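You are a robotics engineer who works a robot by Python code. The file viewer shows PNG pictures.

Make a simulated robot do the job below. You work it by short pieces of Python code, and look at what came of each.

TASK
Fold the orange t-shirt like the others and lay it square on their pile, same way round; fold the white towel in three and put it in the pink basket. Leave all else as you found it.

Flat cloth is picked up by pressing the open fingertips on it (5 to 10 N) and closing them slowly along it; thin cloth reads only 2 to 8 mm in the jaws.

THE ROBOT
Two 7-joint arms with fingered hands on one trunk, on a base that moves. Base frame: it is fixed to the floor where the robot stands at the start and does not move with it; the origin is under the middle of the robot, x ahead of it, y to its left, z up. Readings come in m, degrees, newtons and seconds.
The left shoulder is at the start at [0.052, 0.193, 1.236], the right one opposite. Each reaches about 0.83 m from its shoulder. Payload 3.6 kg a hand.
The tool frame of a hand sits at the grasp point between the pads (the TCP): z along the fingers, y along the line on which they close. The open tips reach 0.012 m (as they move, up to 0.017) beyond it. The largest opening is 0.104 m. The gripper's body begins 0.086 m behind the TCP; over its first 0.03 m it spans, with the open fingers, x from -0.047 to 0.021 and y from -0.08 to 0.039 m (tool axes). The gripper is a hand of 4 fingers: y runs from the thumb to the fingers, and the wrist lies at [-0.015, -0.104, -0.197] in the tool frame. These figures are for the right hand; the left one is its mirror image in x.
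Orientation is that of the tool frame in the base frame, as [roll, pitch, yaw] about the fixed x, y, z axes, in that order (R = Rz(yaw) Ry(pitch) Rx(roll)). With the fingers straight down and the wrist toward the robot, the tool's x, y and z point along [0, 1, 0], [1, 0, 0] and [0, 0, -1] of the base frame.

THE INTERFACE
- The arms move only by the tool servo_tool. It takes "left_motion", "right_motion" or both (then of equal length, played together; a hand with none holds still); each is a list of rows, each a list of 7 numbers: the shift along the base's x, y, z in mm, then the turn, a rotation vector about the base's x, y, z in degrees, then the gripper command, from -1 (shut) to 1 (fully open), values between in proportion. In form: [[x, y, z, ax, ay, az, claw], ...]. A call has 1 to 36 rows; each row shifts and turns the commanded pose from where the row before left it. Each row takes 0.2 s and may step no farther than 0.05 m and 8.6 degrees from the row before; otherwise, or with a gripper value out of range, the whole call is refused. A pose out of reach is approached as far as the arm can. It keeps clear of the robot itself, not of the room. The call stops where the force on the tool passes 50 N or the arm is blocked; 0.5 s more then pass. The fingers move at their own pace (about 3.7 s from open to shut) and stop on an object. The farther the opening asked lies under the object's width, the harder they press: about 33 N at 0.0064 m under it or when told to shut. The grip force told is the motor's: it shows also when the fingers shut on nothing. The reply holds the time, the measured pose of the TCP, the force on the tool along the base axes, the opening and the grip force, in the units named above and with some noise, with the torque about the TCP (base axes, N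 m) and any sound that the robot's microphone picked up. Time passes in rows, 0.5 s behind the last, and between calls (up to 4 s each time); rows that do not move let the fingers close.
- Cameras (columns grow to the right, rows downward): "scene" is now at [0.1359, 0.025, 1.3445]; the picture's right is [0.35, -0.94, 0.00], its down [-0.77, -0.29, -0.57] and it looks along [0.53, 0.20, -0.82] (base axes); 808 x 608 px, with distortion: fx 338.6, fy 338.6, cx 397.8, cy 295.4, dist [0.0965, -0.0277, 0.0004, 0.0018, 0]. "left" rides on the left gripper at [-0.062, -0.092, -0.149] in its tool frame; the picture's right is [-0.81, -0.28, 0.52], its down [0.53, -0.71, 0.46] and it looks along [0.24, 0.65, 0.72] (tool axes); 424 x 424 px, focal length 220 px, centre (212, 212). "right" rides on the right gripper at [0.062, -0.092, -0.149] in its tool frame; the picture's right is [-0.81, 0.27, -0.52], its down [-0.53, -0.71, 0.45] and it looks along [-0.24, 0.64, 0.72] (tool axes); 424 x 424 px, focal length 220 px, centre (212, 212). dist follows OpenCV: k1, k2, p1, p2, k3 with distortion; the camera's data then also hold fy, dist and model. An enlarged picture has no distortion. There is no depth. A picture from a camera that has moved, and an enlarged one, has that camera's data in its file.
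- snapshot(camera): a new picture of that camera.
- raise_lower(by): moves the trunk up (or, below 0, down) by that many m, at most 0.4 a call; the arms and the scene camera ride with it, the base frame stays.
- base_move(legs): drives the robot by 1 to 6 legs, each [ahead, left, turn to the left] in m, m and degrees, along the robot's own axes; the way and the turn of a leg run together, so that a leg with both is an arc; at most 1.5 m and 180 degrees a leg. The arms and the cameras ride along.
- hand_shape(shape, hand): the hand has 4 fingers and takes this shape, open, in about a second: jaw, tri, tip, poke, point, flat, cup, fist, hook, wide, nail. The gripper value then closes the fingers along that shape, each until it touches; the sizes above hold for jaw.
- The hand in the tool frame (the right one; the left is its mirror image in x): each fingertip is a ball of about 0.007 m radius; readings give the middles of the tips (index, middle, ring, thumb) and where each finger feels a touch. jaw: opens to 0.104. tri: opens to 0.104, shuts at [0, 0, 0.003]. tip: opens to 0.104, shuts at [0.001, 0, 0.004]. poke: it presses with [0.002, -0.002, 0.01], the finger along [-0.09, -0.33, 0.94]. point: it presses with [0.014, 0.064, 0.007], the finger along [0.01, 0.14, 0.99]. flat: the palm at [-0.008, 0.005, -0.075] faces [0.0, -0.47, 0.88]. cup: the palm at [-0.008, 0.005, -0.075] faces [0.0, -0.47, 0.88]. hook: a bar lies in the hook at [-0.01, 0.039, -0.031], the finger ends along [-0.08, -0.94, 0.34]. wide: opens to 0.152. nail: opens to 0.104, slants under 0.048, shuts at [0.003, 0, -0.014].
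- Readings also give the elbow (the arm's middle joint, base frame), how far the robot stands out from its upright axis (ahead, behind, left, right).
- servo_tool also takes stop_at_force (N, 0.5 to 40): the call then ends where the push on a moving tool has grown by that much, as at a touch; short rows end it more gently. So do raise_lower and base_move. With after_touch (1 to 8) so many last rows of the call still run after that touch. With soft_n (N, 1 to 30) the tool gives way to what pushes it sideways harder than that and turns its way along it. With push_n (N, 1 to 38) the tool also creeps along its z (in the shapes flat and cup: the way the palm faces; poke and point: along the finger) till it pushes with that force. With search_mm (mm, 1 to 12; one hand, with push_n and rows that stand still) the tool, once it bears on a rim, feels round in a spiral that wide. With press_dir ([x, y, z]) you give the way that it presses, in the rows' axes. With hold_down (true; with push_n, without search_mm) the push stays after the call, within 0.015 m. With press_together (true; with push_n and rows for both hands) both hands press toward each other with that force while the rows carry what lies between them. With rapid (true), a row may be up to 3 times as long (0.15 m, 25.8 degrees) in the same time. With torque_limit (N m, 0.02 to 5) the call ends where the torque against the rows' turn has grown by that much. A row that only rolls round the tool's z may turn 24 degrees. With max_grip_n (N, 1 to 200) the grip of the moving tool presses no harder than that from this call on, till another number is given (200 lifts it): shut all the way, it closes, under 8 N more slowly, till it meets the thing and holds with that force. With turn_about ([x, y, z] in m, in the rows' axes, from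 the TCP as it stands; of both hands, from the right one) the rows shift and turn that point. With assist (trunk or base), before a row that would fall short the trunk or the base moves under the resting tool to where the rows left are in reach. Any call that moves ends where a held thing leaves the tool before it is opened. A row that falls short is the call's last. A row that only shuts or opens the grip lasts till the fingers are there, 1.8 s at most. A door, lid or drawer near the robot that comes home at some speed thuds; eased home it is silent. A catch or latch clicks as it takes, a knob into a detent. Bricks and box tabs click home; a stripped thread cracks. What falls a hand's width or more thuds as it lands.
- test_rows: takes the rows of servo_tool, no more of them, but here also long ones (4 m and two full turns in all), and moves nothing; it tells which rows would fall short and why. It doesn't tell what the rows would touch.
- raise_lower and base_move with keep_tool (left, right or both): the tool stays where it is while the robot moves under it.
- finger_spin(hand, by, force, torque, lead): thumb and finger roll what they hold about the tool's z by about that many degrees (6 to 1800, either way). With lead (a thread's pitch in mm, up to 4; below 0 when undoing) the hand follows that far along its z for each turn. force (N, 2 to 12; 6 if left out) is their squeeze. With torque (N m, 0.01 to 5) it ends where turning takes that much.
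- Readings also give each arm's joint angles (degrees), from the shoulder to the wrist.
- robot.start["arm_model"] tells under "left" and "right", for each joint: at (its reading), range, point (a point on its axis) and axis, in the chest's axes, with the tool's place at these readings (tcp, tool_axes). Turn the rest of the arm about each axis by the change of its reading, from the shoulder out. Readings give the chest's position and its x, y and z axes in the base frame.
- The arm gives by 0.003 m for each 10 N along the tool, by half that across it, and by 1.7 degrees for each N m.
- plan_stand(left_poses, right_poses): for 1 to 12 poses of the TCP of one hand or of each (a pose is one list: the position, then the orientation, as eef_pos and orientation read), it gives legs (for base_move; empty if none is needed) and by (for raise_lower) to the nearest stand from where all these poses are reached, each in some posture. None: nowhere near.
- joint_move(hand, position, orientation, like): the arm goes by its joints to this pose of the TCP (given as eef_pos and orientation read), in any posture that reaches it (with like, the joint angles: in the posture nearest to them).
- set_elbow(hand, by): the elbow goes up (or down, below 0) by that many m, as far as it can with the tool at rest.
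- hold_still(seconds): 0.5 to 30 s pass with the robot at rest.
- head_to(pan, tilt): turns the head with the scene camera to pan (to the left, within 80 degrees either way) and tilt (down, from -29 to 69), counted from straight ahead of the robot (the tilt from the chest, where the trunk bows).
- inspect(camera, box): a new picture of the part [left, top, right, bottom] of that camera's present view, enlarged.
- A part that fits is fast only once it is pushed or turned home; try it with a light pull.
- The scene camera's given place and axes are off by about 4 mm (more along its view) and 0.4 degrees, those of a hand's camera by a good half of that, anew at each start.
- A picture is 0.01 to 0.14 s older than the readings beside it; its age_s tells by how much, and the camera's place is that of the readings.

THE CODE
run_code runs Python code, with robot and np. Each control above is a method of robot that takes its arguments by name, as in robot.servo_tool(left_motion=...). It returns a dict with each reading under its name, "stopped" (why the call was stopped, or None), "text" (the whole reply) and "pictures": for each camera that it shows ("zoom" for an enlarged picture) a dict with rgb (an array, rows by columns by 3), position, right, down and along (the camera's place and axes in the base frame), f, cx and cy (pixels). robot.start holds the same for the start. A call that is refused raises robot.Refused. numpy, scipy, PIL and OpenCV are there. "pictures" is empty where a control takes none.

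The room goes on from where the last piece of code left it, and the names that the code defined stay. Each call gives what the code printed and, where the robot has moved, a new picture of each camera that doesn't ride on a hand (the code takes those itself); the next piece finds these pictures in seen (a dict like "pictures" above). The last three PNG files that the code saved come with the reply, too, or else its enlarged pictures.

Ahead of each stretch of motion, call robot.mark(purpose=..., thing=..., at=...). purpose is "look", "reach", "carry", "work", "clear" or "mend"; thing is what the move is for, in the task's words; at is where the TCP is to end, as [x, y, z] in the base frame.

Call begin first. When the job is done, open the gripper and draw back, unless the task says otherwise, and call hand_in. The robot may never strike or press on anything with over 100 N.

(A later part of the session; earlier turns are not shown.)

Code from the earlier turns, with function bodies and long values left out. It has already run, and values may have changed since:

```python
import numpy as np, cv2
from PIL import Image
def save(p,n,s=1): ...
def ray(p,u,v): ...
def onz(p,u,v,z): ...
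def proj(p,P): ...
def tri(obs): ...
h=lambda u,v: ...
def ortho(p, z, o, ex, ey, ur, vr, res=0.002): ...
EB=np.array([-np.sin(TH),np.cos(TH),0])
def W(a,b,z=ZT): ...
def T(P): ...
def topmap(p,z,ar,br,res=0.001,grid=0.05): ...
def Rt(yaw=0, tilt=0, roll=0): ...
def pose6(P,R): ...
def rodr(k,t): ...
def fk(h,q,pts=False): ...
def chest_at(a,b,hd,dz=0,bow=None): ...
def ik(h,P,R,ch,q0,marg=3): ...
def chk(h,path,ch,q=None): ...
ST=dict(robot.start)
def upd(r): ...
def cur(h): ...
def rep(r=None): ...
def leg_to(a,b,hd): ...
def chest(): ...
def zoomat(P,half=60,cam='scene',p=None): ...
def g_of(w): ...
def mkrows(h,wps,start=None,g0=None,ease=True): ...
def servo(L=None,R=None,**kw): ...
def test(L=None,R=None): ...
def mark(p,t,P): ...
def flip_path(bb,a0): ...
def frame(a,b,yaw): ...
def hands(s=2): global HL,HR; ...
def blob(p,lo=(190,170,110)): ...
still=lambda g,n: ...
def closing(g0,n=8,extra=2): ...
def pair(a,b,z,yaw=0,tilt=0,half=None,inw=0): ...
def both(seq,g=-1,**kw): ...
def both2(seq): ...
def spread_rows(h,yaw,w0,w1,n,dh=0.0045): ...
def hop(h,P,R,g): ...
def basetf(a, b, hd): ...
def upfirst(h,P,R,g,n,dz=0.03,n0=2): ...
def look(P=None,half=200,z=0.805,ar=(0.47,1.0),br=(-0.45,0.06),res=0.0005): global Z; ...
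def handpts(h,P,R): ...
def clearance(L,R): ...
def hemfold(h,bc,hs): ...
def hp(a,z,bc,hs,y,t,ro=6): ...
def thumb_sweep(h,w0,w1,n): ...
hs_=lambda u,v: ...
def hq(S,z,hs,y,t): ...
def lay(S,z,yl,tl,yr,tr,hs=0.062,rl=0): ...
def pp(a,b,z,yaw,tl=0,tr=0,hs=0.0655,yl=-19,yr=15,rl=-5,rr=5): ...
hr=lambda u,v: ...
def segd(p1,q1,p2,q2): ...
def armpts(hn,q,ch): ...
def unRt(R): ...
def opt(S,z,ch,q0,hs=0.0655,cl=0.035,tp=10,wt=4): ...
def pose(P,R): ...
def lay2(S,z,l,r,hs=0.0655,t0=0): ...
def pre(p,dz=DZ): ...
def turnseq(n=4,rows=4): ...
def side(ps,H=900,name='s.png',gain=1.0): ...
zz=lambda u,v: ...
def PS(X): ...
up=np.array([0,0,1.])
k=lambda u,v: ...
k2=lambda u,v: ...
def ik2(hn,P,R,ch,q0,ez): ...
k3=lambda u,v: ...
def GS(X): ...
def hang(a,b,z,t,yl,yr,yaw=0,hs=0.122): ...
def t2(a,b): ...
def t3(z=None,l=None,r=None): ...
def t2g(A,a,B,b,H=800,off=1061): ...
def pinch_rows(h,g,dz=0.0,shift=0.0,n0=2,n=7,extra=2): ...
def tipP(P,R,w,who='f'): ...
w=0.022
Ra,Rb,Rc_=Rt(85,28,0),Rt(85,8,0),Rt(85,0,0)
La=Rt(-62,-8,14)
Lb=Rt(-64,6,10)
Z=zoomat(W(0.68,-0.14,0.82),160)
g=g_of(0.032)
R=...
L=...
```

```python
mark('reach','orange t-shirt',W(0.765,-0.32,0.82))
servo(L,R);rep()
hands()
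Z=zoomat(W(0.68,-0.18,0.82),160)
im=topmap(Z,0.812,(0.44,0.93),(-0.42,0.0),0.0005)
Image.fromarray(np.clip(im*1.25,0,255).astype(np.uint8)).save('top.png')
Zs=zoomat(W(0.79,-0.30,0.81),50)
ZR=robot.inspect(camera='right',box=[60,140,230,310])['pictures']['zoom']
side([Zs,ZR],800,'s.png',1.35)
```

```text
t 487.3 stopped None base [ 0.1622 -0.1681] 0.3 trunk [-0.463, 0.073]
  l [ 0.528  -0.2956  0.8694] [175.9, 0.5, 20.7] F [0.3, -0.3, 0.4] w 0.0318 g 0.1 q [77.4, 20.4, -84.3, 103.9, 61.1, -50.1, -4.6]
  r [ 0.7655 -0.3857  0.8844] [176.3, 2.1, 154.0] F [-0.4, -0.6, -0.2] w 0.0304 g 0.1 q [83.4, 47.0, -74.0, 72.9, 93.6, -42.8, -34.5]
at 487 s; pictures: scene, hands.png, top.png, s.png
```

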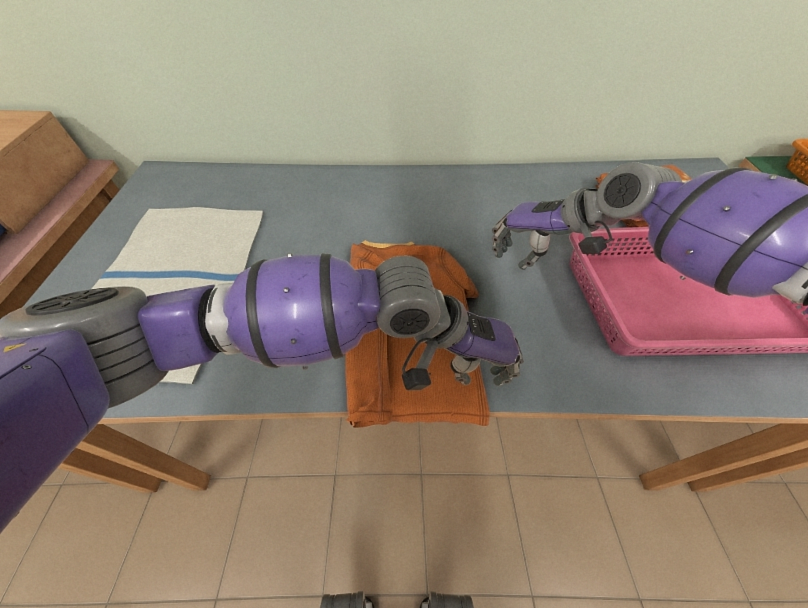

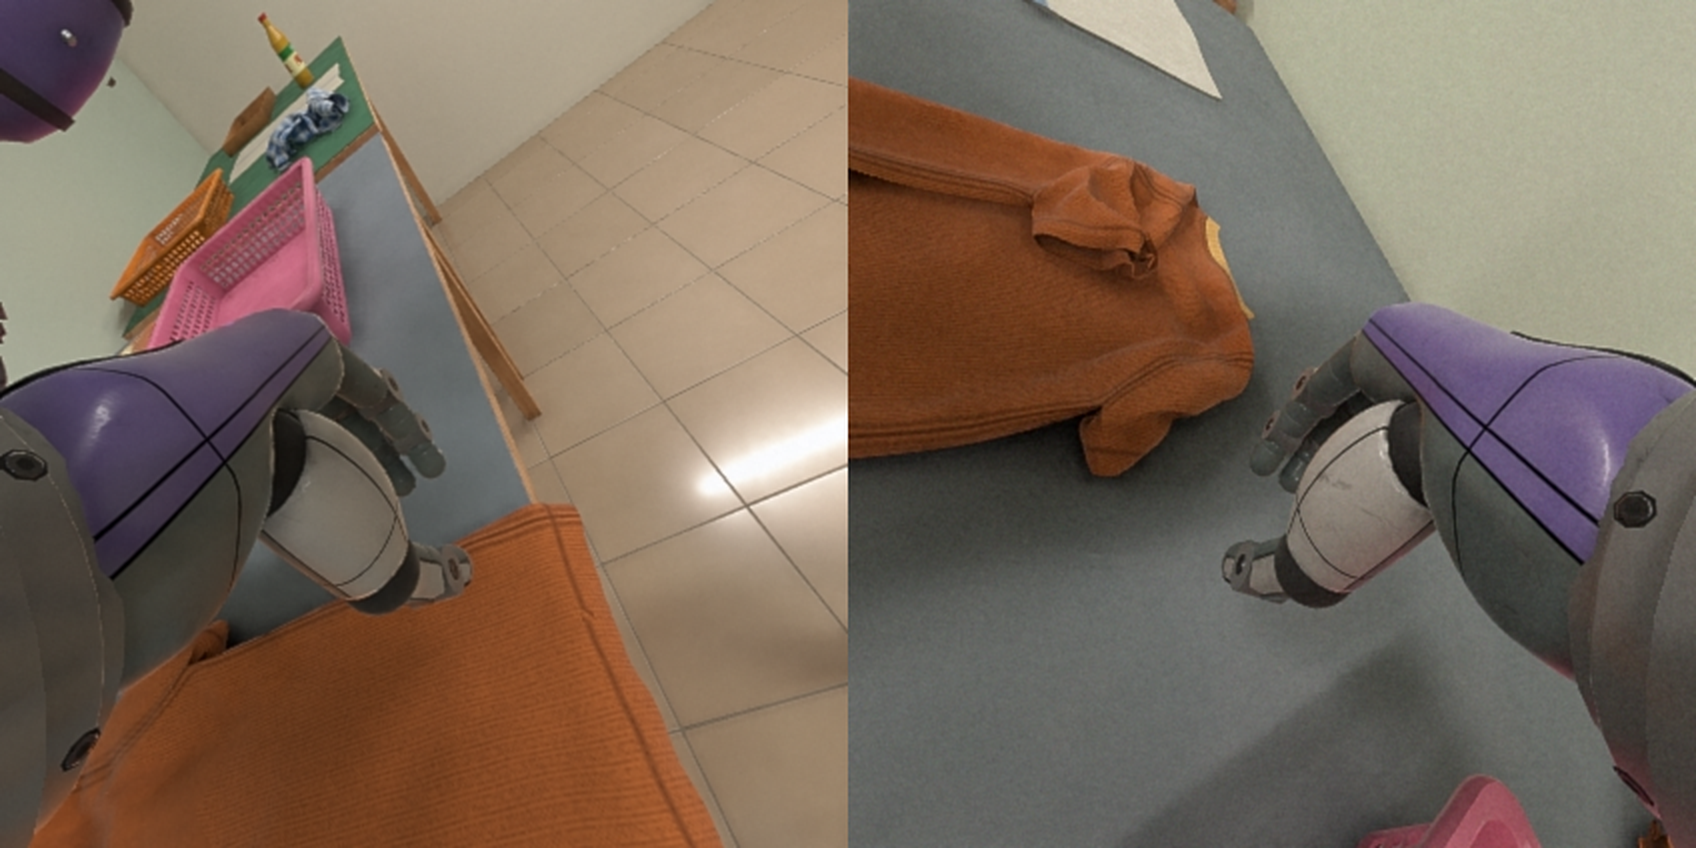

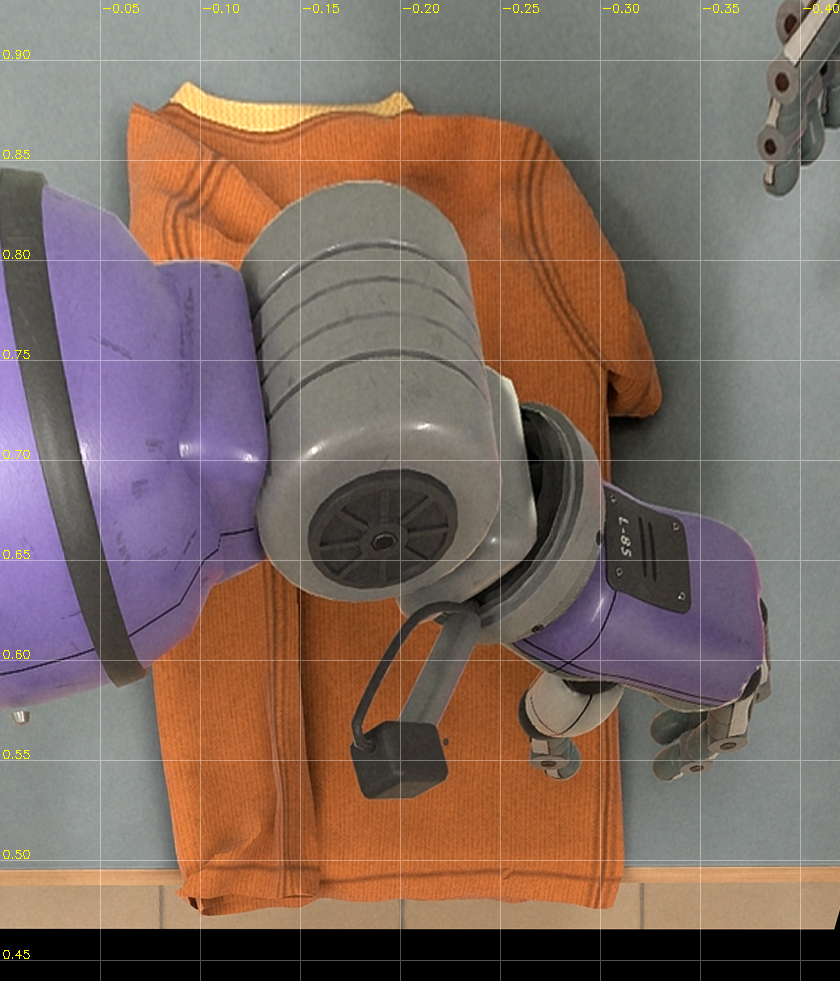

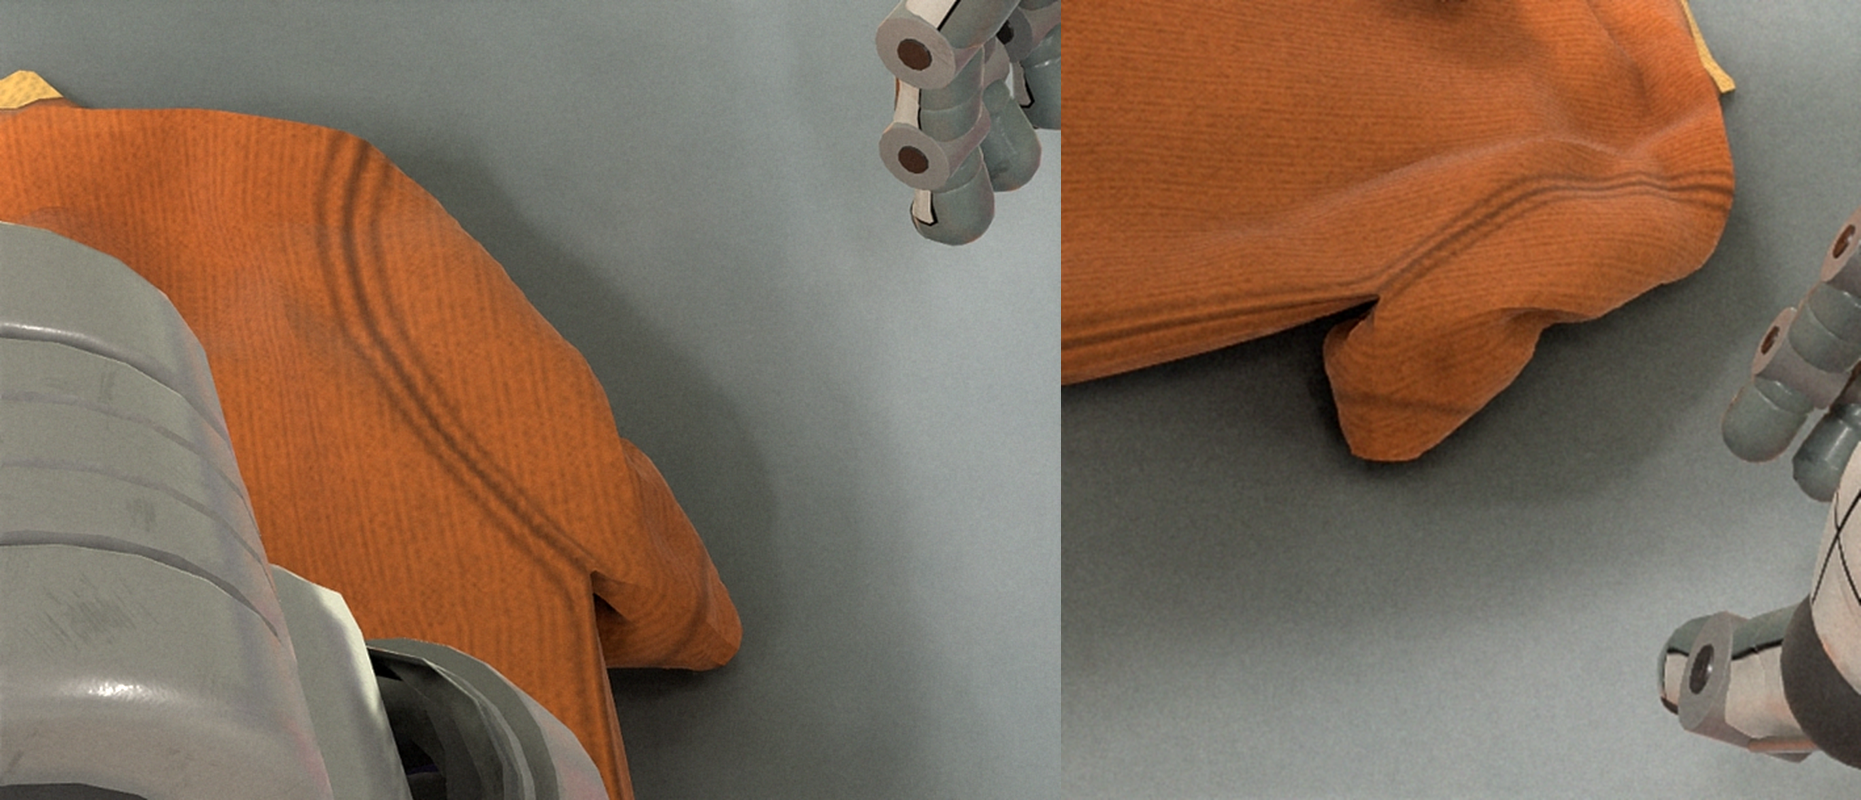

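```python
gL=g_of(0.032);gR=g_of(0.036)
PL,RL=W(0.525,-0.307,0.821),Rt(-85,4,0)
PR,RR=W(0.792,-0.303,0.821),Rt(66,4,-8)
L=mkrows('left',[(PL+up*0.025,RL,gL,5),(PL,RL,gL,3)])
R=mkrows('right',[(PR+up*0.035-EB*0.006,RR,gR,5),(PR,RR,gR,3)])
print(clearance(L,R))
mark('reach','orange t-shirt',PR)
servo(L,R);rep()
ZL=robot.inspect(camera='left',box=[134,170,314,350])['pictures']['zoom']
ZR=robot.inspect(camera='right',box=[110,170,290,350])['pictures']['zoom']
side([ZL,ZR],800,'s.png',1.25)
```

```text
[0.12  0.112 0.109 0.108 0.109 0.107 0.105 0.104]
t 489.4 stopped None base [ 0.1622 -0.168 ] 0.3 trunk [-0.463, 0.073]
  l [ 0.5247 -0.3064  0.8213] [175.9, 0.0, 21.1] F [0.5, -0.3, 0.1] w 0.0318 g 0.1 q [73.7, 17.7, -87.4, 97.7, 57.1, -44.9, -5.9]
  r [ 0.7908 -0.3022  0.8212] [175.8, 7.8, 171.9] F [-0.3, -0.4, 0.1] w 0.0341 g 0.2 q [80.5, 28.3, -71.8, 51.8, 100.3, -44.3, -64.7]
at 489 s; pictures: scene, s.png
```

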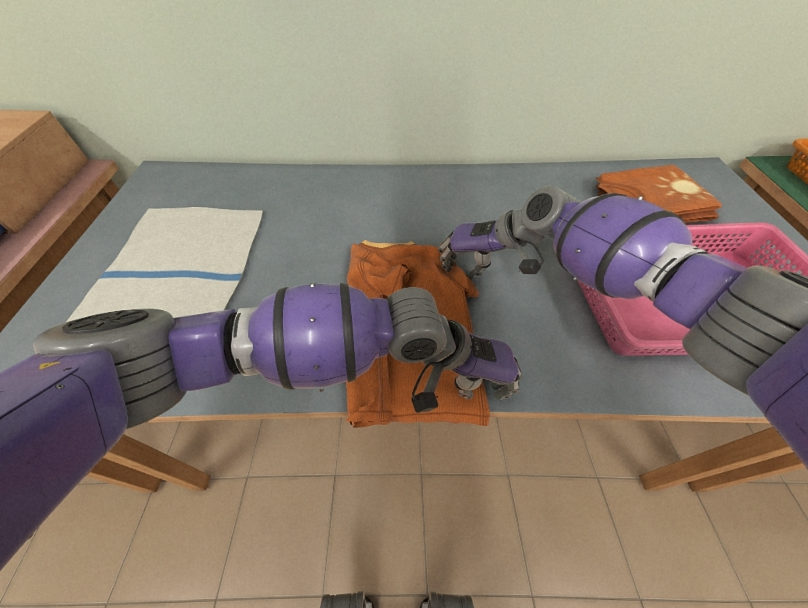

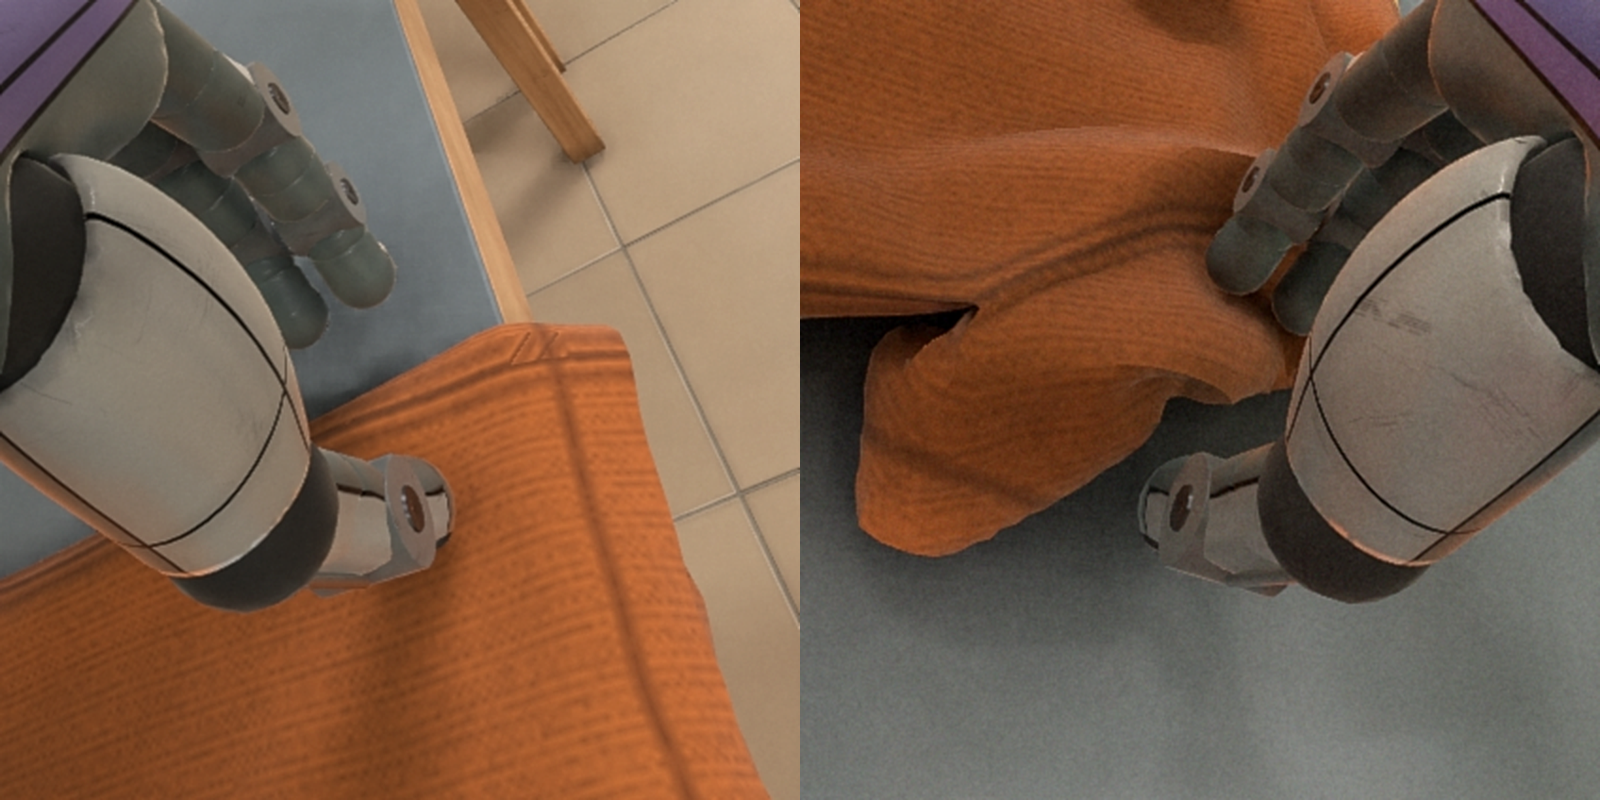

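```python
mark('work','orange t-shirt',W(0.521,-0.212,0.828))
servo(pinch_rows('left',gL,-0.0098,-0.009,n=8),pinch_rows('right',gR,-0.008,0.012,n=8));rep()
if min(ST['left_width'],ST['right_width'])>0.002:
    L=mkrows('left',[(W(0.523,-0.288,0.834),Rt(-85,12,0),-1,3),(W(0.521,-0.258,0.843),Rt(-85,26,0),-1,3)])
    R=mkrows('right',[(W(0.797,-0.28,0.842),Rt(62,0,-10),-1,3),(W(0.80,-0.245,0.855),Rt(56,-6,-14),-1,3)])
    servo(L,R);rep()
hands()
Z=zoomat(W(0.68,-0.18,0.82),160);side([Z],900,'s.png',1.25)
```

```text
STOPPED stopped in row 12 (left hand): the held thing left the tool; the commanded pose is now the measured one
t 492.9 stopped stopped in row 12 (left hand): the held thing left the tool; the commanded pose is now the measured one base [ 0.1623 -0.168 ] 0.3 trunk [-0.463, 0.073]
  l [ 0.5233 -0.2988  0.814 ] [175.8, 0.0, 21.1] F [0.2, -0.6, 0.7] w 0.0 g 33.0 q [72.9, 19.0, -87.6, 98.0, 56.8, -44.0, -6.8]
  r [ 0.798  -0.2919  0.8172] [175.4, 7.9, 171.7] F [-0.9, -0.9, 2.6] w 0.0025 g 32.8 q [80.5, 25.3, -70.8, 47.8, 100.4, -44.3, -66.4]
at 496 s; pictures: scene, hands.png, s.png
```

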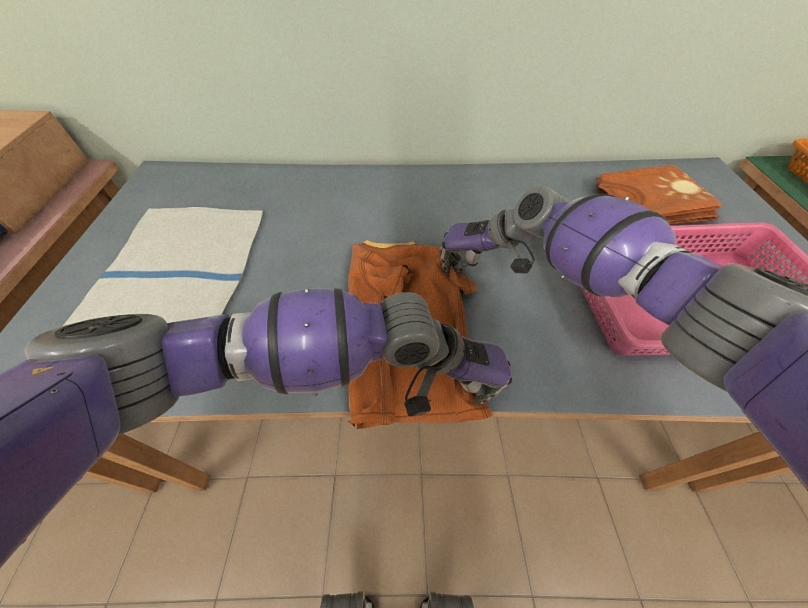

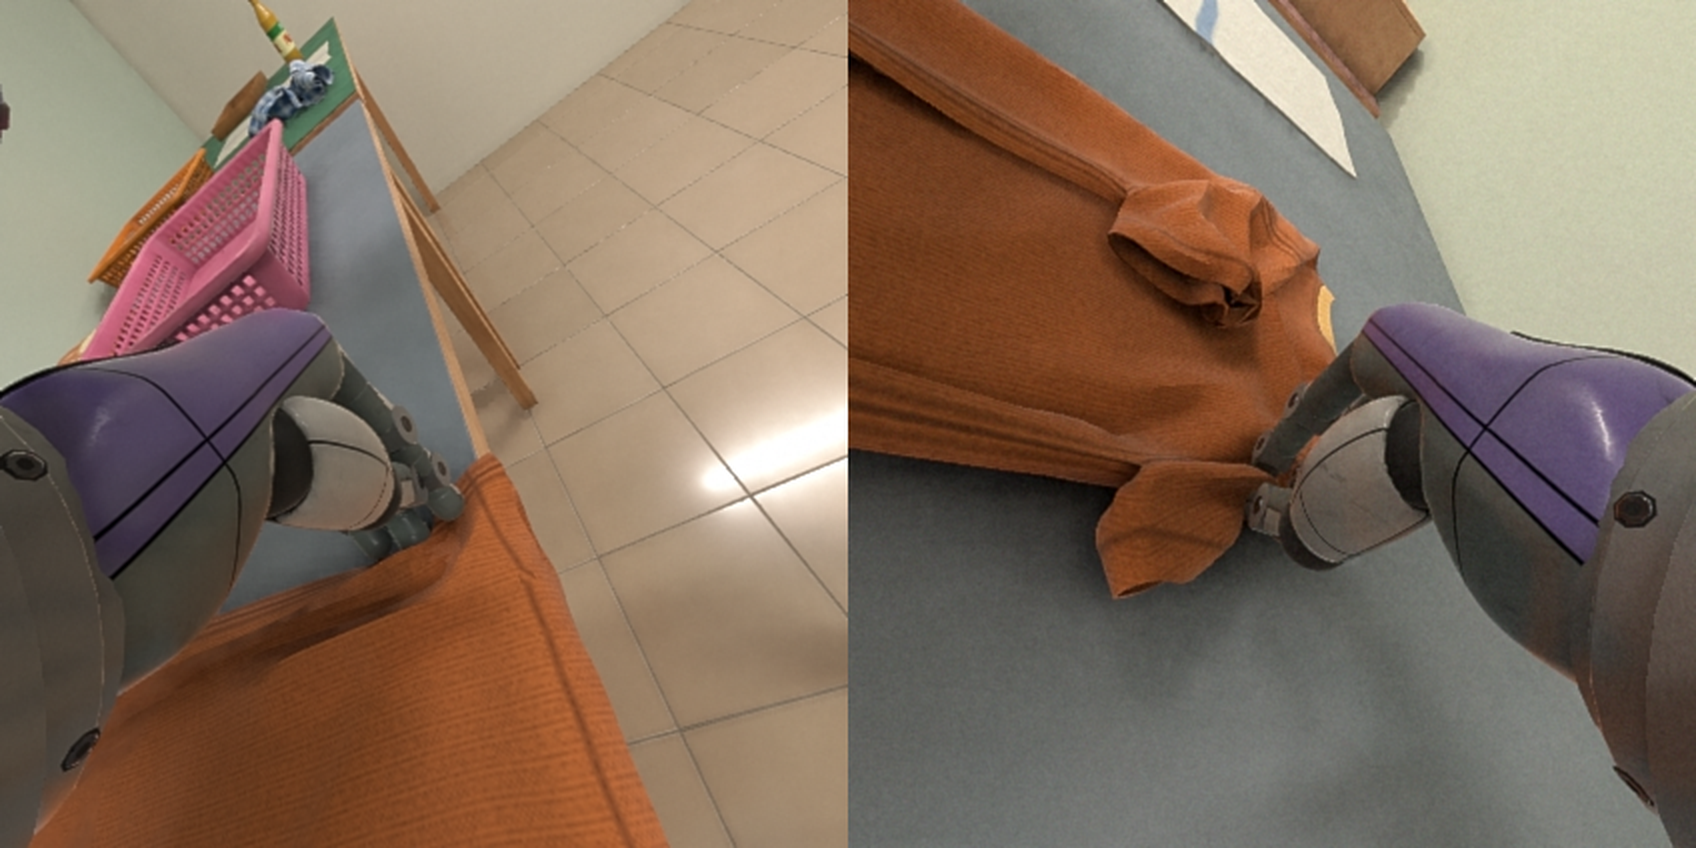

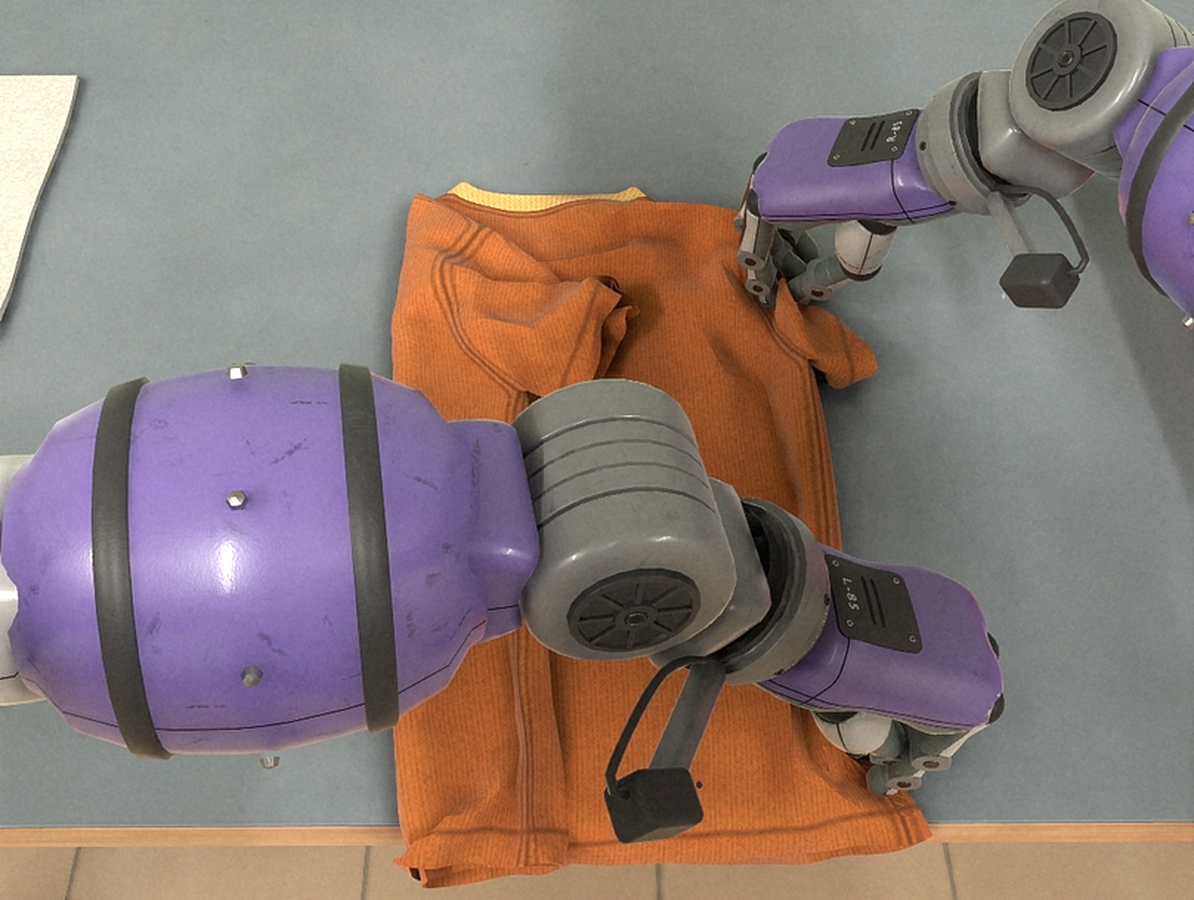

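```python
gL=g_of(0.036)
mark('mend','orange t-shirt',W(0.527,-0.303,0.815))
L=mkrows('left',[(W(0.525,-0.303,0.835),RL,-0.9,2),(W(0.527,-0.305,0.84),RL,gL,2)],ease=False)+still(gL,1)
servo(L,None);rep()
ZL=robot.inspect(camera='left',box=[134,170,334,370])['pictures']['zoom']
Zs=zoomat(W(0.52,-0.29,0.81),50)
side([Zs,ZL],800,'s.png',1.25)
```

```text
t 497.9 stopped None base [ 0.1622 -0.168 ] 0.3 trunk [-0.463, 0.073]
  l [ 0.5276 -0.3048  0.8393] [175.9, 0.0, 21.1] F [0.1, -0.6, 0.2] w 0.0252 g 0.1 q [75.1, 18.3, -86.1, 99.8, 58.1, -47.0, -5.2]
  r [ 0.7976 -0.2917  0.8173] [175.4, 7.9, 171.8] F [-1.2, -0.7, 2.6] w 0.0012 g 32.8 q [80.5, 25.4, -70.8, 48.0, 100.4, -44.3, -66.4]
at 498 s; pictures: scene, s.png
```

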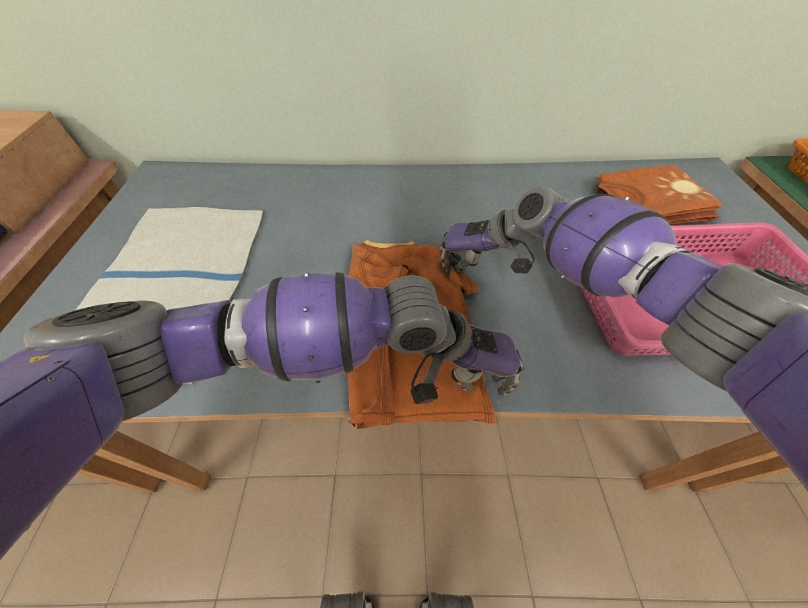

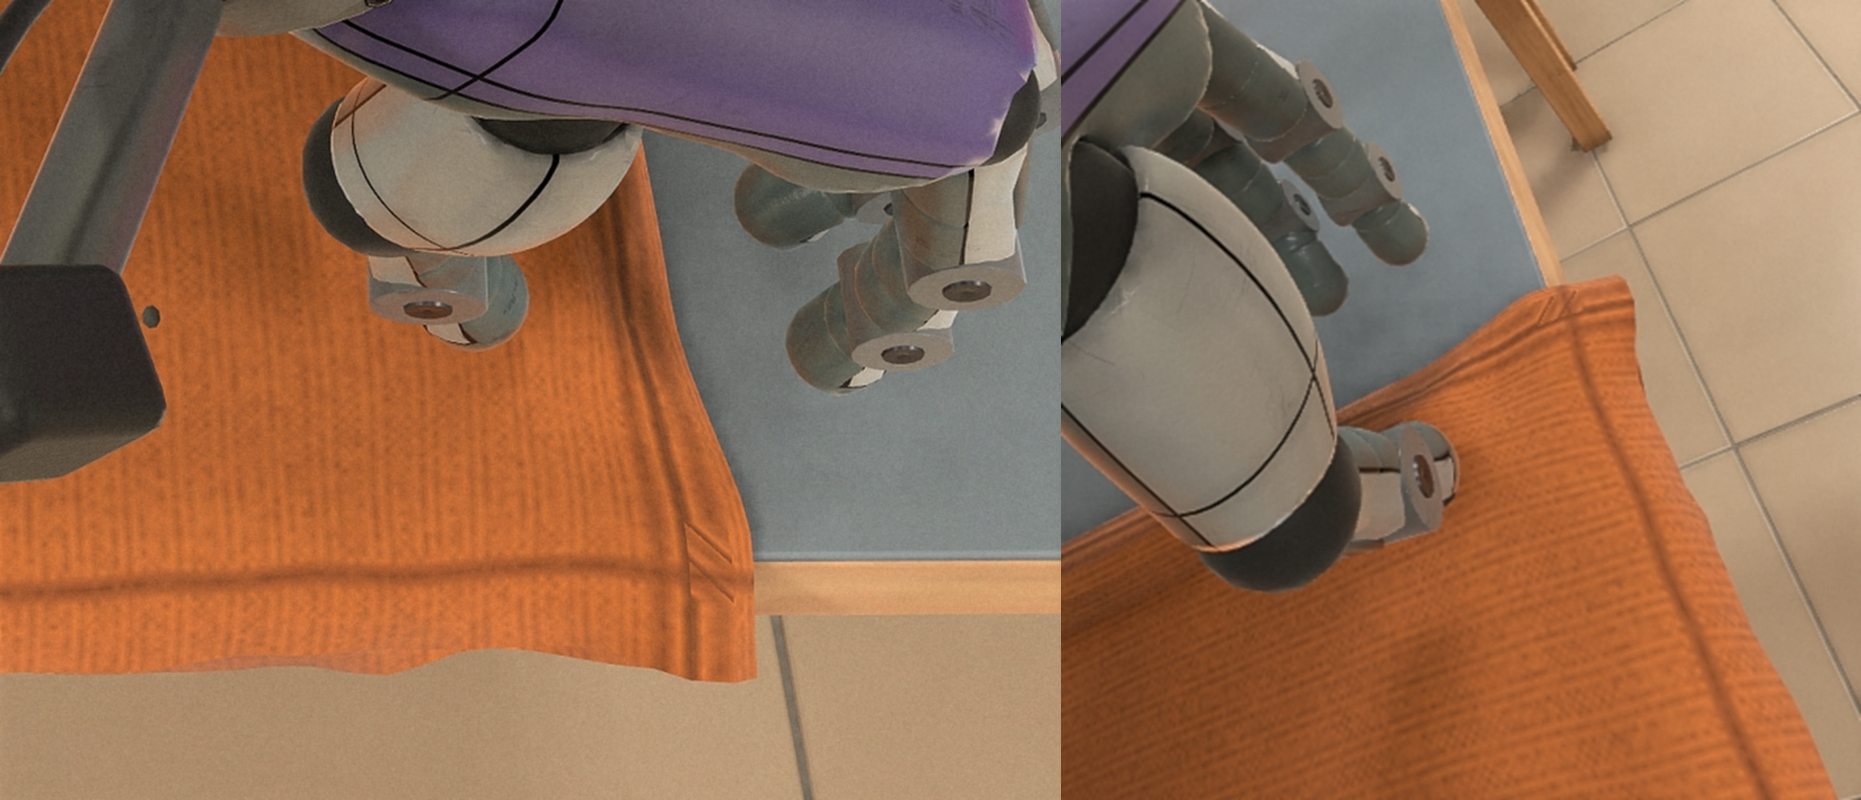

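```python
for px in [(745,510),(690,370),(665,270),(645,160)]: print(T(onz(Zs,px[0]*609/800,px[1]*609/800,0.805)))
gL=g_of(0.03)
PL=W(0.522,-0.291,0.818);RL=Rt(-82,3,0)
L=mkrows('left',[(PL+up*0.012,RL,gL,2),(PL,RL,gL,2)],g0=gL)
servo(L,None)
servo(pinch_rows('left',gL,0,-0.005,n0=4,n=8,extra=1),None,push_n=7);rep()
ZL=robot.inspect(camera='left',box=[134,170,334,370])['pictures']['zoom']
Zs=zoomat(W(0.52,-0.29,0.81),50)
side([Zs,ZL],800,'s.png',1.25)
```

```text
[ 0.5064 -0.3207  0.805 ]
[ 0.5282 -0.316   0.805 ]
[ 0.5445 -0.3147  0.805 ]
[ 0.5631 -0.3144  0.805 ]
t 503.8 stopped None base [ 0.1623 -0.1681] 0.3 trunk [-0.463, 0.073]
  l [ 0.5209 -0.2879  0.812 ] [176.6, -0.1, 23.7] F [0.7, -1.3, 8.1] w 0.0048 g 33.4 q [71.5, 20.7, -86.8, 100.4, 52.9, -45.5, -2.8]
  r [ 0.7974 -0.2917  0.8173] [175.4, 7.9, 171.8] F [-1.4, -0.6, 2.7] w 0.0012 g 33.2 q [80.4, 25.3, -70.8, 47.9, 100.4, -44.3, -66.4]
at 504 s; pictures: scene, s.png
```

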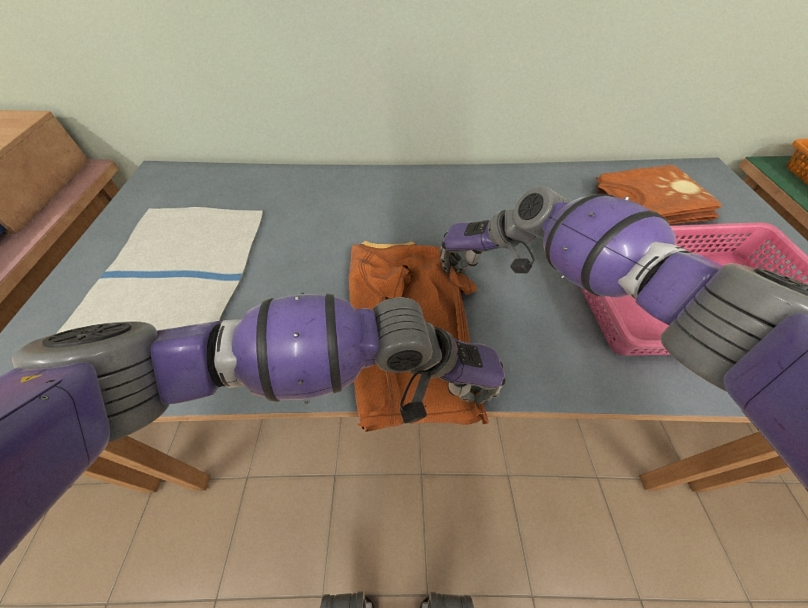

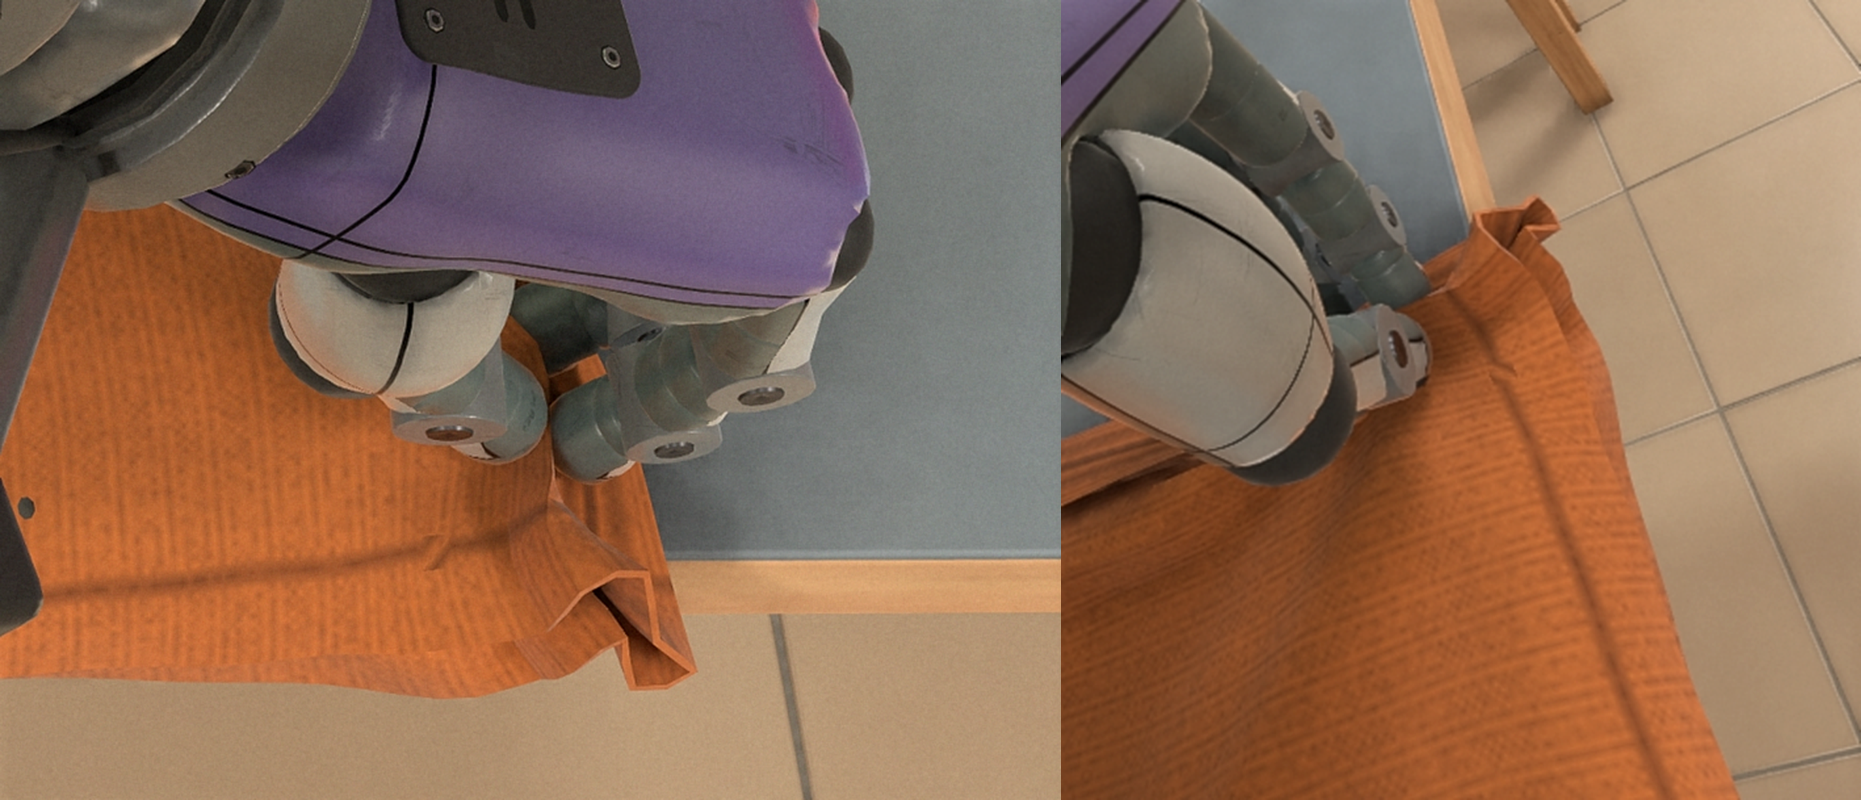

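```python
L=mkrows('left',[(W(0.520,-0.280,0.832),Rt(-82,12,0),-1,3),(W(0.519,-0.250,0.843),Rt(-82,28,0),-1,3),(W(0.518,-0.214,0.828),Rt(-82,44,0),-1,4)])
R=mkrows('right',[(W(0.800,-0.278,0.842),Rt(62,0,-10),-1,3),(W(0.804,-0.240,0.855),Rt(56,-8,-15),-1,3),(W(0.805,-0.198,0.838),Rt(50,-16,-20),-1,4)])
print(clearance(L,R))
mark('work','orange t-shirt',W(0.518,-0.214,0.828))
servo(L,R);rep()
hands()
Z=zoomat(W(0.68,-0.18,0.82),160)
im=topmap(Z,0.812,(0.44,0.93),(-0.42,0.0),0.0005)
Image.fromarray(np.clip(im*1.25,0,255).astype(np.uint8)).save('top.png')
Zs=zoomat(W(0.52,-0.22,0.82),45)
ZL=robot.inspect(camera='left',box=[164,200,284,320])['pictures']['zoom']
side([Zs,ZL],800,'s.png',1.3)
```

```text
[0.117 0.117 0.117 0.117 0.118 0.12  0.122 0.125 0.127 0.129]
t 506.5 stopped None base [ 0.1622 -0.168 ] 0.3 trunk [-0.463, 0.073]
  l [ 0.5186 -0.2124  0.8237] [136.3, 0.2, 24.0] F [1.3, 0.3, 0.7] w 0.0022 g 32.8 q [38.0, 36.7, -55.8, 95.7, 128.7, -33.8, -100.5]
  r [ 0.8056 -0.1983  0.8372] [-164.0, 20.2, 156.2] F [-2.3, 2.2, -1.7] w 0.0007 g 32.8 q [92.8, 6.1, -93.2, 48.5, 57.9, -51.9, 0.2]
at 507 s; pictures: scene, hands.png, top.png, s.png
```

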